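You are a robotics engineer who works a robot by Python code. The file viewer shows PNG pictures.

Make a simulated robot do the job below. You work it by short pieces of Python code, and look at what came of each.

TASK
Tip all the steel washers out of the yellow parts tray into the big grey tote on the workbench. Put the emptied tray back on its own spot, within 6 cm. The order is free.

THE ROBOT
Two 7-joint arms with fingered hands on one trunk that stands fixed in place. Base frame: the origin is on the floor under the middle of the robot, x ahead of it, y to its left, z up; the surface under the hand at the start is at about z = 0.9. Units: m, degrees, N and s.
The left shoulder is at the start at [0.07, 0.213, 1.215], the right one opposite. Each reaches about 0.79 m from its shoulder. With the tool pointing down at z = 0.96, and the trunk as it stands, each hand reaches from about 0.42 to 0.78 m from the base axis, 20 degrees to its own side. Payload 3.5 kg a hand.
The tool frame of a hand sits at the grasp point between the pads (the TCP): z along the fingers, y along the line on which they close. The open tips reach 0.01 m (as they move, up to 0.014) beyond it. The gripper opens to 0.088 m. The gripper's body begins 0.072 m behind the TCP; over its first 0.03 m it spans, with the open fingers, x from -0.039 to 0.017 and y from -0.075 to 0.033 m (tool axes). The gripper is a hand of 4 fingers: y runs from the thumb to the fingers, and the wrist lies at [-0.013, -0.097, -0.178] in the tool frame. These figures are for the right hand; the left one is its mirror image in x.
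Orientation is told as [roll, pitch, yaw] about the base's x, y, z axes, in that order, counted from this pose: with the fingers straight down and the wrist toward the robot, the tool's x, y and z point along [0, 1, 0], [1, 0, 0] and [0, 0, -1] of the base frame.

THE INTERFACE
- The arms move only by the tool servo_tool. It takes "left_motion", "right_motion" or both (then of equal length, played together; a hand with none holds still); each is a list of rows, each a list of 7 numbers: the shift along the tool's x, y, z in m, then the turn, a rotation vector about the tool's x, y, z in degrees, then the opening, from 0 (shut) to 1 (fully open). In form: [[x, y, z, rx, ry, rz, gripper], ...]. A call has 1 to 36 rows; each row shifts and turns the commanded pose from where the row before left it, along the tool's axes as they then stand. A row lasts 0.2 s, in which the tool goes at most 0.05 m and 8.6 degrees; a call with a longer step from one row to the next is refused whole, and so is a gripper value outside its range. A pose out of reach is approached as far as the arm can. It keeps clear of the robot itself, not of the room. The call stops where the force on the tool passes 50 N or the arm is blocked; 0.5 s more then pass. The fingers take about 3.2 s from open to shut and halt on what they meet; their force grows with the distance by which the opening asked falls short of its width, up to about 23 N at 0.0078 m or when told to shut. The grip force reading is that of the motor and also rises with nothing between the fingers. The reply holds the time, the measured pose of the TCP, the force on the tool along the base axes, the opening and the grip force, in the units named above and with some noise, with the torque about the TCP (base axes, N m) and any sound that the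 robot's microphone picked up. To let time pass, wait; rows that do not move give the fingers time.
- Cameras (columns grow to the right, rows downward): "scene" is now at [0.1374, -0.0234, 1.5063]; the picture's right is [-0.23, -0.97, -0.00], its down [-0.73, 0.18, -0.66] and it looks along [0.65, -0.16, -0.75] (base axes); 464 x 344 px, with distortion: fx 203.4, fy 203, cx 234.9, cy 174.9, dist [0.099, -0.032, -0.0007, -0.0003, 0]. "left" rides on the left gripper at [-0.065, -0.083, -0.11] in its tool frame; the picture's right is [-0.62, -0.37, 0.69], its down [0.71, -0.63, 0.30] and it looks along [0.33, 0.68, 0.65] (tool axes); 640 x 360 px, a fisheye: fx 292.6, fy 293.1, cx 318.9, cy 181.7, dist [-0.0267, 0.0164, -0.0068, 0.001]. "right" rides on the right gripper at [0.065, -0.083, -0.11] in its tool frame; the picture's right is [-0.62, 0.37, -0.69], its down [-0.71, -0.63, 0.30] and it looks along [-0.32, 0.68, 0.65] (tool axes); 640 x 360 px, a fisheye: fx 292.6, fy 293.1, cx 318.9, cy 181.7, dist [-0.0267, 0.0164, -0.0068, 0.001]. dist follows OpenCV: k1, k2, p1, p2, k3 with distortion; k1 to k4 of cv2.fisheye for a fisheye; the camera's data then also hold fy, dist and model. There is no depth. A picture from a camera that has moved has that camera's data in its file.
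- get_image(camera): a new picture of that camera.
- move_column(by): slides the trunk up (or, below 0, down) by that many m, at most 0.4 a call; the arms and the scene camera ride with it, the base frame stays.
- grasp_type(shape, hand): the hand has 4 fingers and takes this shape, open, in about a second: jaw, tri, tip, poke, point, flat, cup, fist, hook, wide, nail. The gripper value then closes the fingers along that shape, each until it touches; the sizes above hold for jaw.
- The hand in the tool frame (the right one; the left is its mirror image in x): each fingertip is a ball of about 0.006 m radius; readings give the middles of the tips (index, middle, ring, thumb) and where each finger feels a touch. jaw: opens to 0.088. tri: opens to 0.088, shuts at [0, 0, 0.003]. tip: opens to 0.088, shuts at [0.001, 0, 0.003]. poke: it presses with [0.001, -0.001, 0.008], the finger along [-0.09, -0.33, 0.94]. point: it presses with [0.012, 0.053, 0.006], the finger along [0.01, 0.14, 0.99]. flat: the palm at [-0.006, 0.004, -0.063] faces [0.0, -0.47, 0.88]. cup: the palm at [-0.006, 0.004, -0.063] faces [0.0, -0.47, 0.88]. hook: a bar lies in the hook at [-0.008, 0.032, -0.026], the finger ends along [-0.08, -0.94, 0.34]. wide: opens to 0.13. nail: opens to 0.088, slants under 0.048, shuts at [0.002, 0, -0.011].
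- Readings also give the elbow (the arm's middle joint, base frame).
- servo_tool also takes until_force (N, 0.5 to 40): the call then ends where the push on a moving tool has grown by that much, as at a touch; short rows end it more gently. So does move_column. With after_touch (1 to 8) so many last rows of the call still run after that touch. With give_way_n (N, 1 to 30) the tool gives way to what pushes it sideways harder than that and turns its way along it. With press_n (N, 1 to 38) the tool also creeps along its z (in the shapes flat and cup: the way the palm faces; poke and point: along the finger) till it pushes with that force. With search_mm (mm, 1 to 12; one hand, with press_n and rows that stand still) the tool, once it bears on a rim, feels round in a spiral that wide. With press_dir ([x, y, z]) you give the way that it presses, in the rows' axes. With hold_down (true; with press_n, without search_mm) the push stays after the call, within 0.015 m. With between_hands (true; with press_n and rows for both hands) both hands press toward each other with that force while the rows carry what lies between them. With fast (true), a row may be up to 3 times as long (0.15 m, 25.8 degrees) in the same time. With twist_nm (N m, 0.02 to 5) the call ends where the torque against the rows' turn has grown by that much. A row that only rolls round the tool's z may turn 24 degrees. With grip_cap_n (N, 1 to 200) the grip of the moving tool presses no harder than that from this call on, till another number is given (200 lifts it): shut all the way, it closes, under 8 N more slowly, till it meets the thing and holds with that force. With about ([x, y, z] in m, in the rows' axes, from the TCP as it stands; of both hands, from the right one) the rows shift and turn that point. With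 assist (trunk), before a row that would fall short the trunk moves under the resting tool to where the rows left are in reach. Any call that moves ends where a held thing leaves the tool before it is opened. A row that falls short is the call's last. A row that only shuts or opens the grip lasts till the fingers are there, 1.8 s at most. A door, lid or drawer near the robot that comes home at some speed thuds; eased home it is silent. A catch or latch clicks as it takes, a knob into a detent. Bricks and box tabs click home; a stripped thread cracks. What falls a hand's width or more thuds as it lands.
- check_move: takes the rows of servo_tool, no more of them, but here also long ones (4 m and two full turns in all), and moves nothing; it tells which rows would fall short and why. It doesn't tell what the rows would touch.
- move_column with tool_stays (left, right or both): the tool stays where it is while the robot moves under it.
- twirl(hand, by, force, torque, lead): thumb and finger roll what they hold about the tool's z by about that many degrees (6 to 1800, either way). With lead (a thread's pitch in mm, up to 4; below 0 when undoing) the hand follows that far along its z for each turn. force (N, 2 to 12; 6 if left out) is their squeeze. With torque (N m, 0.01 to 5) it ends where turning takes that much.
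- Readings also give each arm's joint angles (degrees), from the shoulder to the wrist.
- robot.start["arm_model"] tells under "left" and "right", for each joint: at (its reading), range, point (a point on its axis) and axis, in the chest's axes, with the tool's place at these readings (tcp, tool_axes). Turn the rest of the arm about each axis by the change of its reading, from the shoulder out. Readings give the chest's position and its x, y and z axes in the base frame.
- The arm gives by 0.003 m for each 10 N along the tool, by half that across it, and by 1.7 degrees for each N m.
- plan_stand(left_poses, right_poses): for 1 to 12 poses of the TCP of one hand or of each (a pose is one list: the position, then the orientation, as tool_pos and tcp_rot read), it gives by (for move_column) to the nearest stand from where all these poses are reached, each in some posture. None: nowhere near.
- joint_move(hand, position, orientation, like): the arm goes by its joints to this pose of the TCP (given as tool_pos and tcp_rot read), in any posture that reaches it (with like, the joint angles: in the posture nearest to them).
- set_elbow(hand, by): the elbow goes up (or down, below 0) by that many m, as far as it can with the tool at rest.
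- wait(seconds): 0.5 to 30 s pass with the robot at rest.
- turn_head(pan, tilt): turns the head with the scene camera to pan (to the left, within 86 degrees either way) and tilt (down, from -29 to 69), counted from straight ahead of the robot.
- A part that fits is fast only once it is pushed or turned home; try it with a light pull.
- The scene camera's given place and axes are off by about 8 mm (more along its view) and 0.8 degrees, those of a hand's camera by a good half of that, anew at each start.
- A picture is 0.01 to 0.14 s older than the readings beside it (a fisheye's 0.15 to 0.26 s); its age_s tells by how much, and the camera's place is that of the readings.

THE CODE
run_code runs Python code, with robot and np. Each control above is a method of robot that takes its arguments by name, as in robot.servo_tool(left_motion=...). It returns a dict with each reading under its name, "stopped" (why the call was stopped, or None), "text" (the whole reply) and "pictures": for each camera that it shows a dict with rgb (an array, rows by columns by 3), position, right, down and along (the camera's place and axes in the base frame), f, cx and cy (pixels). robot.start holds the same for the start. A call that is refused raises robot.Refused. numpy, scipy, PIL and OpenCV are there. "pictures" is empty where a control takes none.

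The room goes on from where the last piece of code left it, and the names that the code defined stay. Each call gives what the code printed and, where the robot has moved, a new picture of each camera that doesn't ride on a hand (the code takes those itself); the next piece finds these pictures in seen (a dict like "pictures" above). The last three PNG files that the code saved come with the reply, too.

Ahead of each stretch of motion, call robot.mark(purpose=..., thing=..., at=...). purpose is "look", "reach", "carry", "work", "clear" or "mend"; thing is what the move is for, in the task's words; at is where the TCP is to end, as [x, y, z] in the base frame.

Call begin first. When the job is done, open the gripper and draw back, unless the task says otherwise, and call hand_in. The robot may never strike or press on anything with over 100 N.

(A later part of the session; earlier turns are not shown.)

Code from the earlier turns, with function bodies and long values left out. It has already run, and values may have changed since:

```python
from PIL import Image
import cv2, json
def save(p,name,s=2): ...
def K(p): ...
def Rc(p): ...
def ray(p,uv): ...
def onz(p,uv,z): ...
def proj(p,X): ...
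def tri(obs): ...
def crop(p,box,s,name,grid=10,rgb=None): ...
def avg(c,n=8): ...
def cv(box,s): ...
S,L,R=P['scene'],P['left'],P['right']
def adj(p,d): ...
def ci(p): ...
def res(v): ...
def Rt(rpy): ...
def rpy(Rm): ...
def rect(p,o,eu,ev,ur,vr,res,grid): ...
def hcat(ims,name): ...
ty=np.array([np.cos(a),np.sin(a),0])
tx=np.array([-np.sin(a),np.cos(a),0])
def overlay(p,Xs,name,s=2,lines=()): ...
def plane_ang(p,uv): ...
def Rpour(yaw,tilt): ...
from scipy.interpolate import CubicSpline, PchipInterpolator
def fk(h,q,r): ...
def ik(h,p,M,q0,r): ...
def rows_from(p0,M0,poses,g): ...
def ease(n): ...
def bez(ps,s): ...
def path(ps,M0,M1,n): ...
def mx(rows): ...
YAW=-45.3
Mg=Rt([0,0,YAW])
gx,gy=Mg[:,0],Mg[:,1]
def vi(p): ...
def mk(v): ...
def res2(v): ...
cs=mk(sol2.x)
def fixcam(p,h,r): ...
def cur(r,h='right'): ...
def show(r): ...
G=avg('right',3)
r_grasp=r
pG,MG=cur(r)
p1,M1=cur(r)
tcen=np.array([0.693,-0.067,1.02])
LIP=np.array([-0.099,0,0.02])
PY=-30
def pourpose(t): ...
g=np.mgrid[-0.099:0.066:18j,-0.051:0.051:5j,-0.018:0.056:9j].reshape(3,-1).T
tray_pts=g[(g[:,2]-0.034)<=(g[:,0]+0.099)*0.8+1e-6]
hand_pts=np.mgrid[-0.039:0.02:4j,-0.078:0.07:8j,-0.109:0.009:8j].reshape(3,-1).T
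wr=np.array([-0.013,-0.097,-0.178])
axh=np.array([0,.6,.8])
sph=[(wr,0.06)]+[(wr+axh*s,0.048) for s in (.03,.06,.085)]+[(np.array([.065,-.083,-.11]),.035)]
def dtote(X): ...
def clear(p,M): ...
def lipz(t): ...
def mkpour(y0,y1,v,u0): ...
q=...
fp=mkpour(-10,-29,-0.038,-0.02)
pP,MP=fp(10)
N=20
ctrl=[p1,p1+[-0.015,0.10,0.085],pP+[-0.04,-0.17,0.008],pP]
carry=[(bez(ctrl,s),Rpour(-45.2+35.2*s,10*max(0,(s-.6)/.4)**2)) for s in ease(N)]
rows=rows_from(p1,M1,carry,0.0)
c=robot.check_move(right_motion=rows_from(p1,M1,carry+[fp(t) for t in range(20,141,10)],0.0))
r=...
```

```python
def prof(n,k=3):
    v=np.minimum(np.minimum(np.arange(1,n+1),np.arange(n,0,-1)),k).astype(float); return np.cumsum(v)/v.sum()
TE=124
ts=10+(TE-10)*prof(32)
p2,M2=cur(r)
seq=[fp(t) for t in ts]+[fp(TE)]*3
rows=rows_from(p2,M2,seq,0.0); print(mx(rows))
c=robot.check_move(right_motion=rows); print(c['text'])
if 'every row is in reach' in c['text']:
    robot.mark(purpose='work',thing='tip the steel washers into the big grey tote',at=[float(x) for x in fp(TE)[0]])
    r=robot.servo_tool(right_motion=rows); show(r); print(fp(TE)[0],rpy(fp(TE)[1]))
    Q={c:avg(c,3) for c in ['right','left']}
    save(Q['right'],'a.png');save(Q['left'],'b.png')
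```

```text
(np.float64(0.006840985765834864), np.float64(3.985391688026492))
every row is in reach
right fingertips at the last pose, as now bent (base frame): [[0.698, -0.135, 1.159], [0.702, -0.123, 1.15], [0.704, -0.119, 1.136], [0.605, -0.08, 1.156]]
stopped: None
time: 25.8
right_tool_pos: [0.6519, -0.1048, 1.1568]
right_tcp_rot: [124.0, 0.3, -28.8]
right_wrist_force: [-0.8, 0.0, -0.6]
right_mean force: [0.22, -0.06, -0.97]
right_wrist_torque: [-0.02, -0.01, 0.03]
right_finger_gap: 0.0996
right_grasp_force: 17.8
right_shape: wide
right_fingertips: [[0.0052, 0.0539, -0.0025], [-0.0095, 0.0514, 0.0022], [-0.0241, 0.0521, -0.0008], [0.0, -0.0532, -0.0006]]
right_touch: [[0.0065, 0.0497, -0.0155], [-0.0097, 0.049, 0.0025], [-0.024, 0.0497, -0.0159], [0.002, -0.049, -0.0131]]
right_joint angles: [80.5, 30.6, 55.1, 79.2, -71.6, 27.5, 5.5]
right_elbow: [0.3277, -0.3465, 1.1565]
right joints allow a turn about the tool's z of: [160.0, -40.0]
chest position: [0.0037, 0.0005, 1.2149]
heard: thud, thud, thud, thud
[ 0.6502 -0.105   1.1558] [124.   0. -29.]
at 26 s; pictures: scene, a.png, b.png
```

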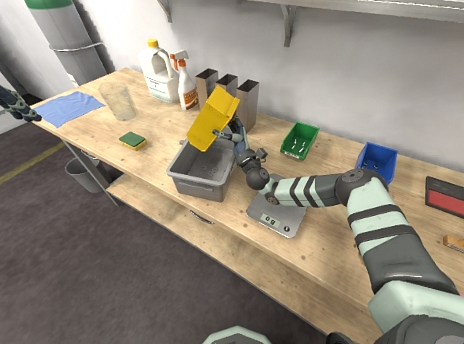

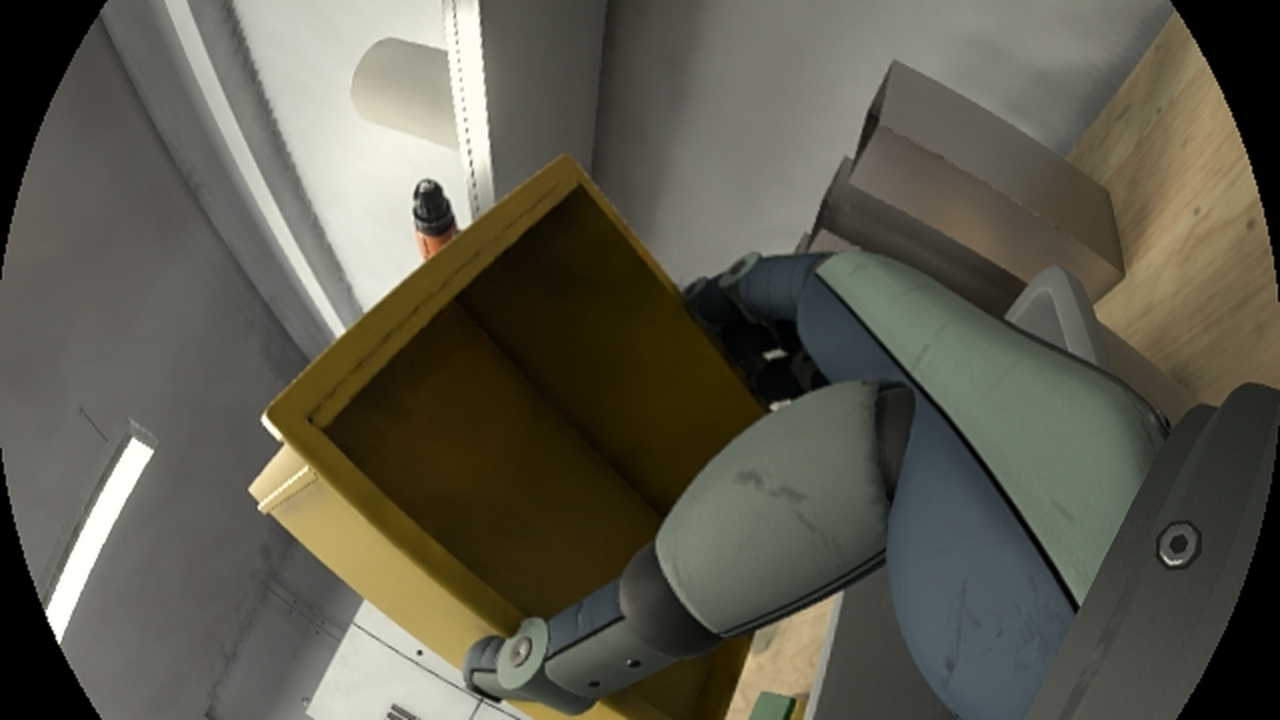

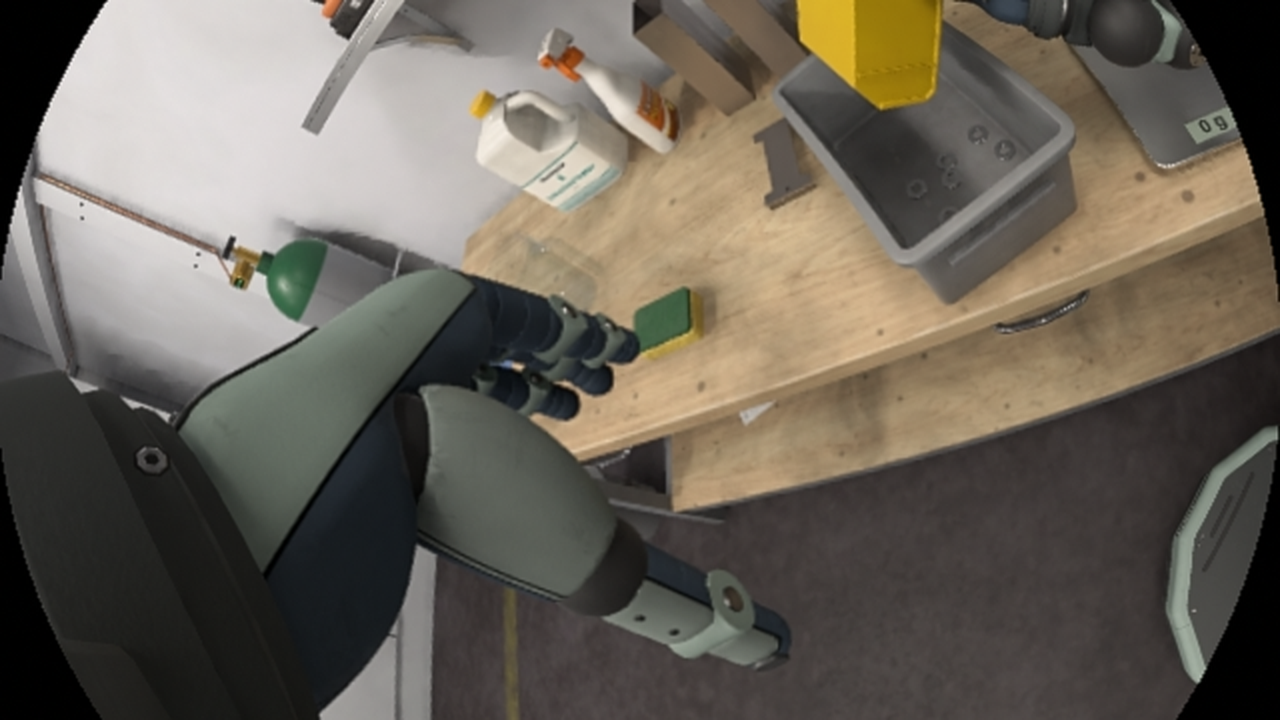

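```python
Q={c:avg(c,8) for c in ['right','left','scene']}
def stretch(a,lo,hi): return (np.clip((a.astype(float)-lo)/(hi-lo),0,1)*255).astype(np.uint8)
crop(Q['left'],(420,40,540,135),10,'a.png',rgb=stretch(Q['left']['rgb'],30,150))
crop(Q['right'],(240,220,420,360),6,'b.png',rgb=stretch(Q['right']['rgb'],0,100))
crop(Q['scene'],(165,130,245,200),12,'c.png',rgb=stretch(Q['scene']['rgb'],60,190))
```

```text
at 26 s; pictures: a.png, b.png, c.png
```

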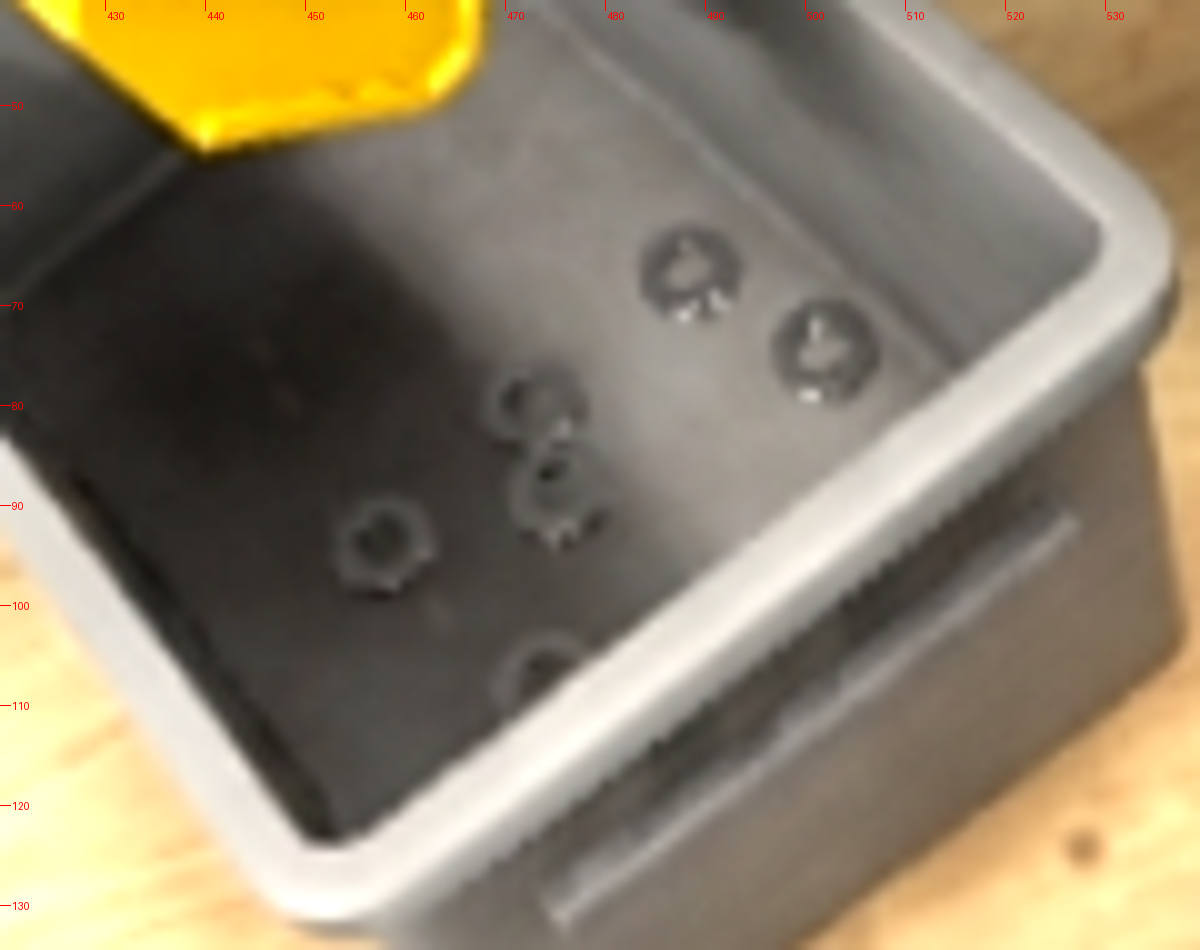

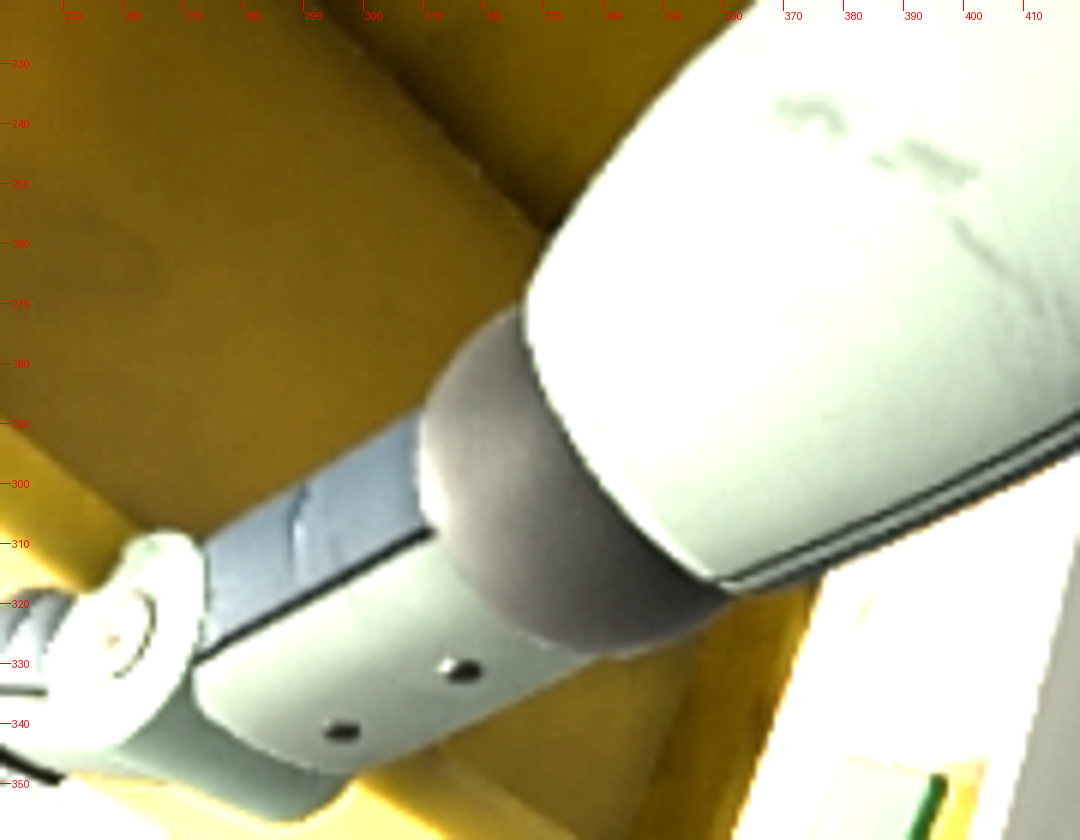

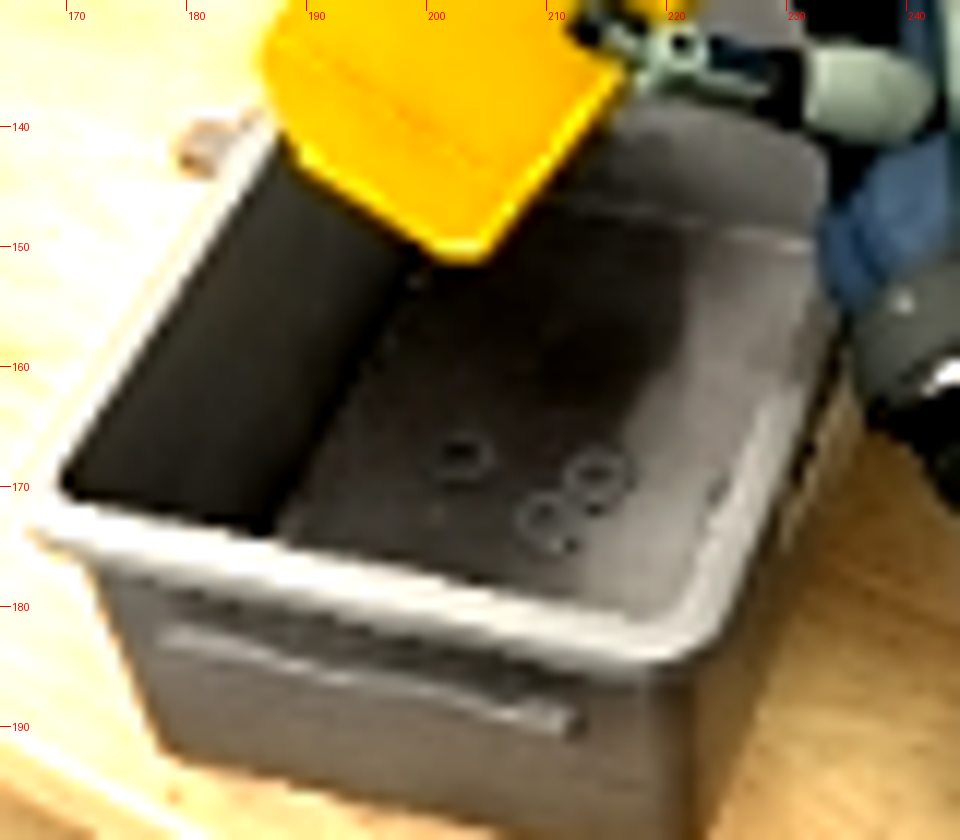

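```python
p3,M3=cur(r); hov=pG+[0,0,0.095]
N=28; ctrl=[p3,p3+[0,-0.01,0.03],np.array([0.62,-0.22,1.17]),hov+[-0.012,0.03,0.06],hov]
ss=prof(N,5); tt=np.r_[prof(24,5),np.ones(N-24)]
seq=[(bez(ctrl,s),Rpour(-29+(YAW+29)*s,TE*(1-t))) for s,t in zip(ss,tt)]
rows=rows_from(p3,M3,seq,0.0); print(mx(rows))
cl=np.array([[*clear(p,M),(p+tray_pts@M.T)[:,2].min()] for p,M in seq]); print(cl.min(0))
c=robot.check_move(right_motion=rows_from(p3,M3,seq+[(pG,Mg)],0.0)); print(c['text'])
if 'every row is in reach' in c['text'] and cl[:,:3].min()>0.02 and cl[:,4].min()>0.99:
    robot.mark(purpose='carry',thing='emptied yellow parts tray',at=[float(x) for x in pG])
    r=robot.servo_tool(right_motion=rows); show(r)
    G3=avg('right',3); save(G3,'a.png')
    hcat([rect(fixcam(g,'right',rr),cur(rr)[0]-0.018*cur(rr)[1][:,2],-cur(rr)[1][:,0],-cur(rr)[1][:,1],(-.09,.12),(-.08,.08),0.0003,0.01) for g,rr in ((G,r_grasp),(G3,r))],'b.png')
```

```text
(np.float64(0.024561602006393315), np.float64(6.237051961591387))
[0.047  0.052  0.03   0.991  0.9972]
every row is in reach
right fingertips at the last pose, as now bent (base frame): [[0.641, -0.523, 0.96], [0.629, -0.532, 0.956], [0.619, -0.542, 0.959], [0.562, -0.449, 0.958]]
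stopped: None
time: 32.6
right_tool_pos: [0.5983, -0.487, 1.0536]
right_tcp_rot: [0.2, -0.5, -45.4]
right_wrist_force: [-0.2, -0.9, -1.0]
right_wrist_torque: [0.03, -0.05, -0.01]
right_finger_gap: 0.0986
right_grasp_force: 17.9
right_shape: wide
right_fingertips: [[0.0061, 0.0553, -0.0017], [-0.0091, 0.0518, 0.0032], [-0.023, 0.0523, -0.0003], [0.0, -0.0532, -0.0006]]
right_touch: [[0.0068, 0.0491, -0.0151], [-0.0086, 0.0485, 0.0025], [-0.0244, 0.0489, -0.0152], [0.0007, -0.0486, -0.0134]]
right_joint angles: [130.4, 38.6, 21.7, 71.7, 48.5, -5.0, -14.2]
right_elbow: [0.2682, -0.3879, 1.3481]
right joints allow a turn about the tool's z of: [40.0, -90.0]
chest position: [0.004, -0.0005, 1.2137]
at 33 s; pictures: scene, a.png, b.png
```

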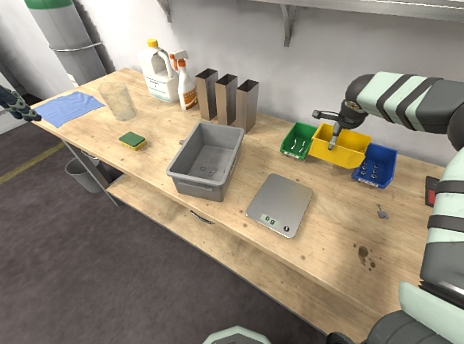

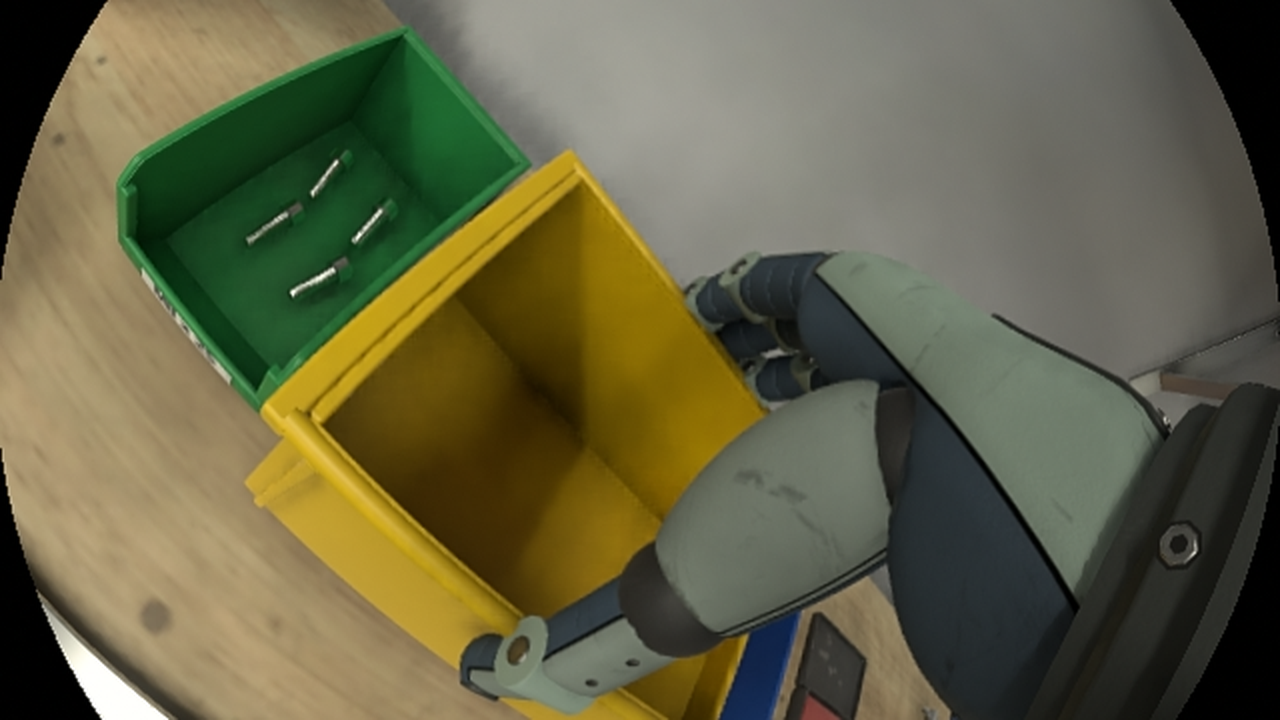

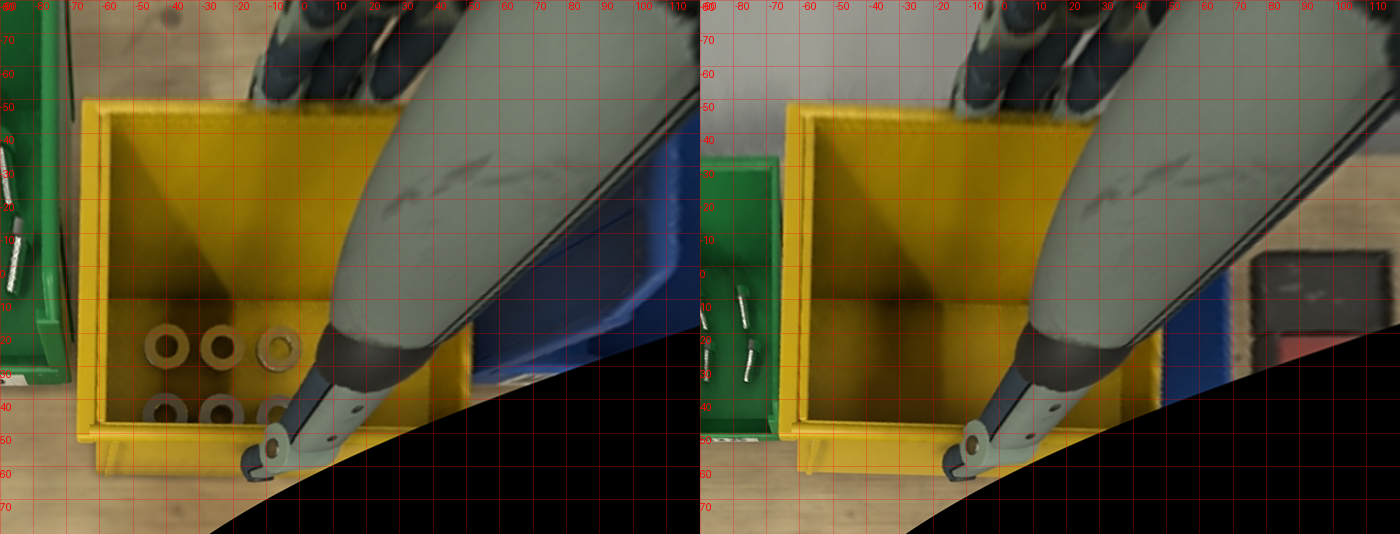

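```python
p4,M4=cur(r); end=pG+[0,0,-0.004]
seq=[(p4+(end-p4)*s,M4) for s in prof(22,3)]
robot.mark(purpose='carry',thing='emptied yellow parts tray',at=[float(x) for x in pG])
r=robot.servo_tool(right_motion=rows_from(p4,M4,seq,0.0),until_force=3); show(r); print(pG)
save(avg('right',2),'a.png')
```

```text
stopped: stopped in row 22 (right hand): the force on the tool changed by as much as was asked; the commanded pose now lies on the row's line, as far along as the tool got
time: 37.4
right_tool_pos: [0.5985, -0.4871, 0.9601]
right_tcp_rot: [0.3, -0.4, -45.4]
right_wrist_force: [-0.3, 0.1, -0.1]
right_wrist_torque: [-0.03, 0.05, 0.02]
right_finger_gap: 0.0988
right_grasp_force: 18.2
right_shape: wide
right_fingertips: [[0.005, 0.0541, -0.002], [-0.0091, 0.0518, 0.0032], [-0.023, 0.0523, -0.0003], [0.0005, -0.0535, -0.0013]]
right_touch: [[0.0066, 0.0492, -0.015], [-0.0086, 0.0496, 0.0039], [-0.0242, 0.0484, -0.0148], [0.0007, -0.049, -0.0132]]
right_joint angles: [118.3, 39.3, 21.9, 71.2, 40.1, 1.7, -10.0]
right_elbow: [0.2888, -0.3925, 1.3032]
right joints allow a turn about the tool's z of: [40.0, -90.0]
chest position: [0.0041, -0.0005, 1.2136]
stopped in row 22 (right hand): the force on the tool changed by as much as was asked; the commanded pose now lies on the row's line, as far along as the tool got
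[ 0.5987 -0.4876  0.9582]
at 37 s; pictures: scene, a.png
```

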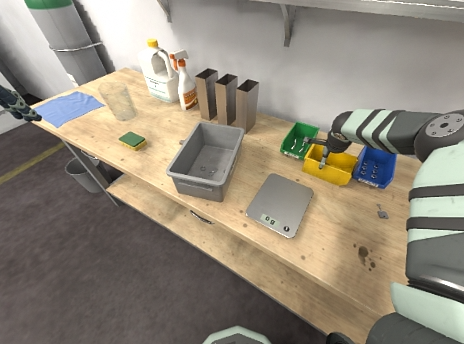

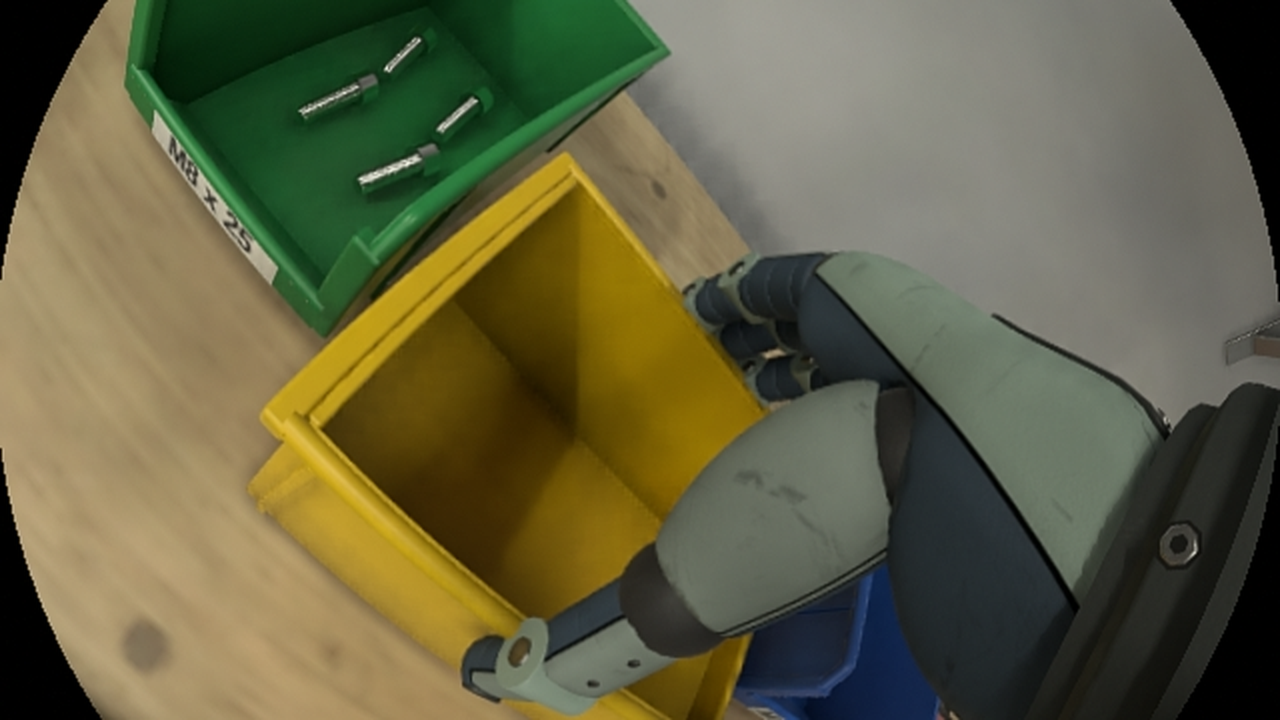

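```python
p5,M5=cur(r); out=p5-0.07*gy+[0,0,0.16]
rows=[[0,0,0,0,0,0,1.0]]+rows_from(p5,M5,path([p5,p5+[0,0,.1],out],M5,M5,10),1.0)
c=robot.check_move(right_motion=rows); print(c['text'])
if 'every row is in reach' in c['text']:
    robot.mark(purpose='clear',thing='emptied yellow parts tray',at=[float(x) for x in out])
    r=robot.servo_tool(right_motion=rows); show(r)
    E={c:avg(c,5) for c in ['right','left','scene']}
    save(E['right'],'a.png')
    crop(E['left'],(380,0,560,160),6,'b.png',rgb=stretch(E['left']['rgb'],30,170))
    hcat([Image.fromarray(x['rgb']).resize((928,688),Image.LANCZOS) for x in (S,E['scene'])],'c.png')
    for x in (S,E['scene']):
        h=cv2.cvtColor(x['rgb'],cv2.COLOR_RGB2HSV); m=(h[...,0]>18)&(h[...,0]<32)&(h[...,1]>180); m[:,:290]=0; m[:,370:]=0
        v,u=np.nonzero(m); print(len(u),onz(x,(u.mean(),v.mean()),0.94))
```

```text
every row is in reach
right fingertips at the last pose, as now bent (base frame): [[0.592, -0.473, 1.122], [0.581, -0.481, 1.117], [0.571, -0.491, 1.121], [0.512, -0.4, 1.121]]
stopped: None
time: 41.2
right_tool_pos: [0.5491, -0.4372, 1.1207]
right_tcp_rot: [0.3, -0.5, -45.4]
right_wrist_force: [-0.2, 0.8, 0.6]
right_wrist_torque: [0.0, -0.02, -0.01]
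right_finger_gap: 0.1293
right_grasp_force: 0.1
right_shape: wide
right_fingertips: [[0.0051, 0.0704, -0.012], [-0.0088, 0.0708, -0.0102], [-0.0234, 0.0708, -0.0142], [0.0005, -0.0716, -0.013]]
right_joint angles: [147.6, 37.9, 21.0, 89.7, 58.7, -4.9, -7.5]
right_elbow: [0.224, -0.3848, 1.4031]
right joints allow a turn about the tool's z of: [60.0, -130.0]
chest position: [0.0035, -0.0002, 1.2137]
1454 [ 0.5946 -0.5044  0.94  ]
1442 [ 0.5935 -0.5027  0.94  ]
at 41 s; pictures: scene, a.png, b.png, c.png
```

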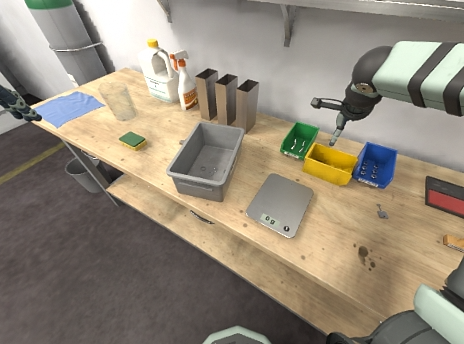

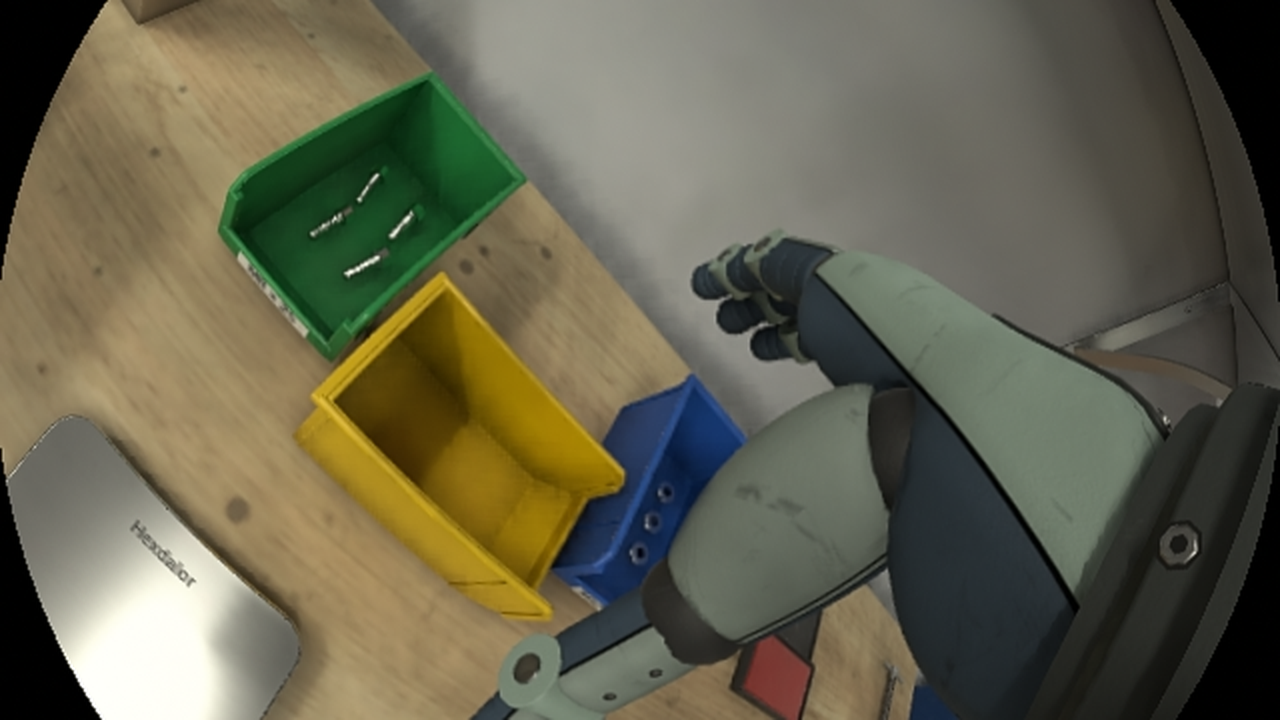

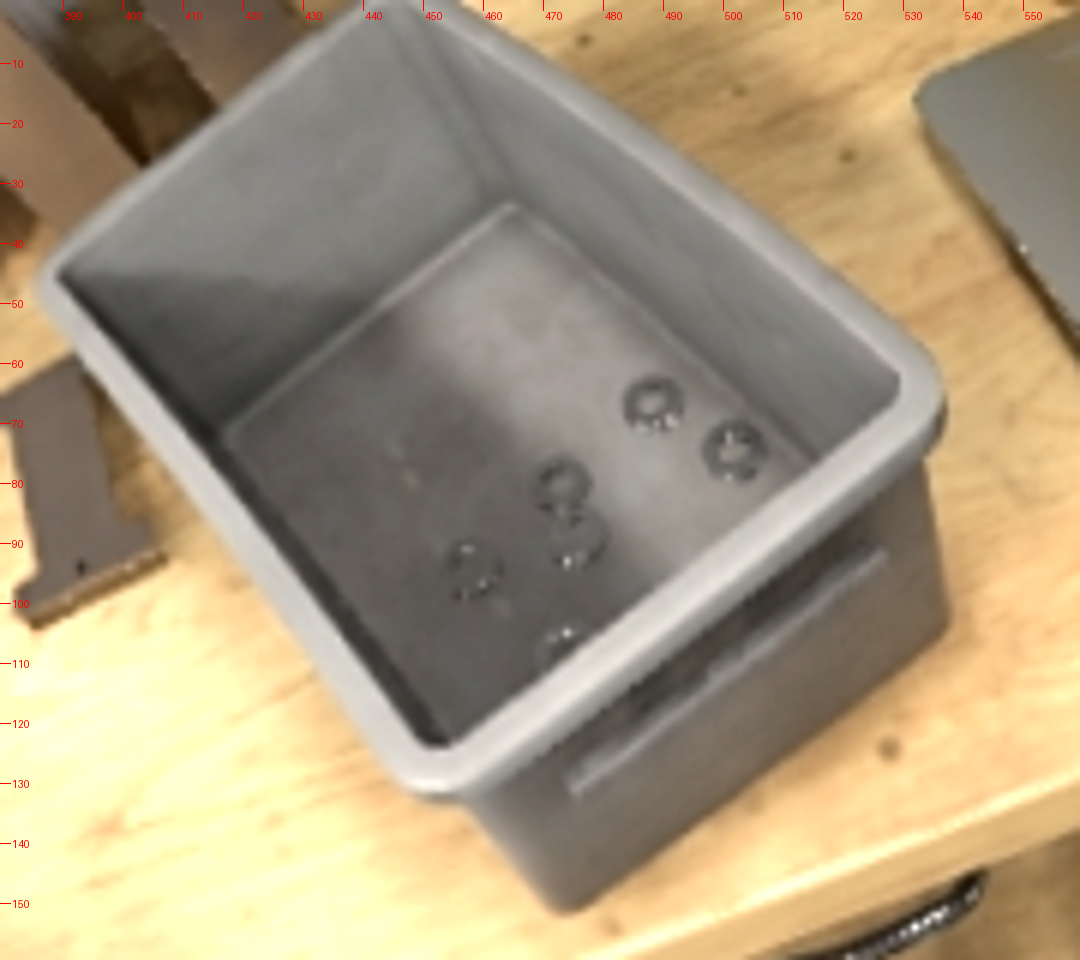

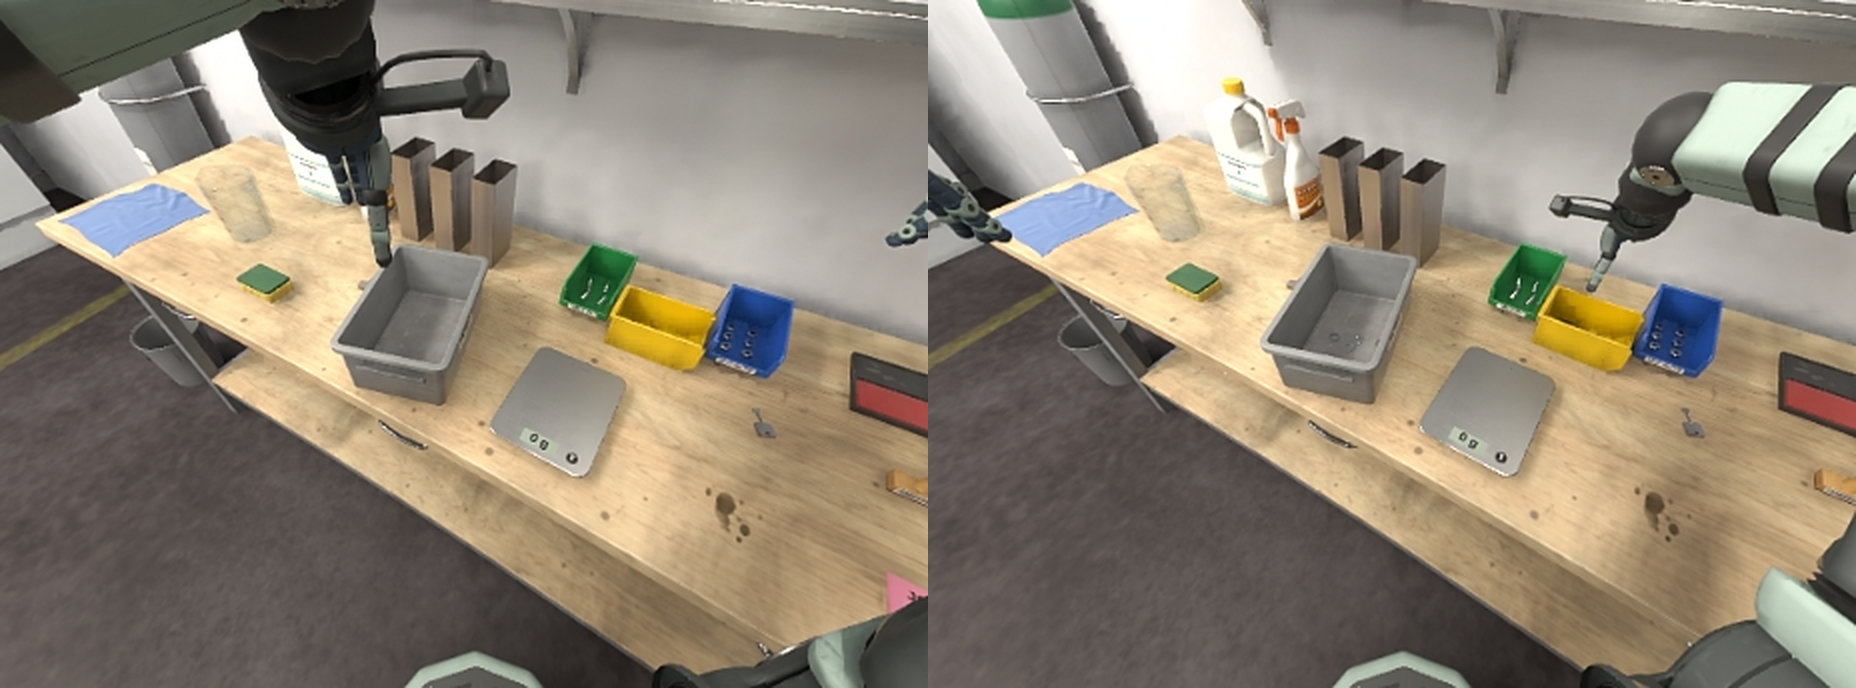

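```python
X=onz(fixcam(E['scene'],'scene',r),(149,186),0.902); print(X)
hcat([rect(c,X,-gx,-gy,(-.1,.1),(-.1,.1),0.0005,0.05) for c in (cs[0],fixcam(E['scene'],'scene',r),cs[3],fixcam(E['left'],'left',r))],'a.png')
```

```text
[0.6709 0.1719 0.902 ]
at 41 s; pictures: a.png
```

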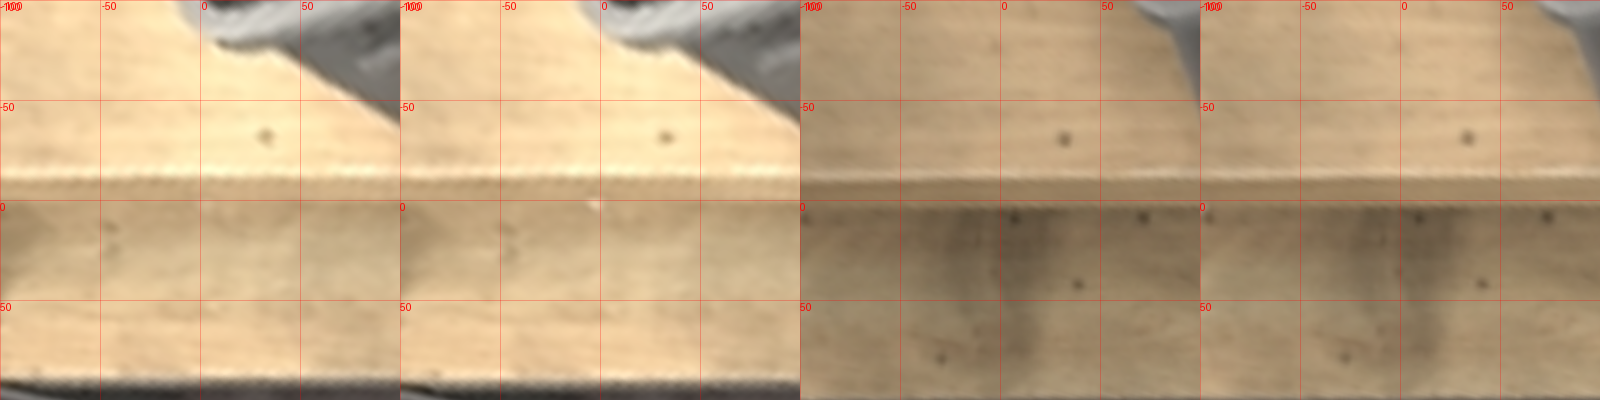

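Request:
hand_in()

```text
Handed in.
```

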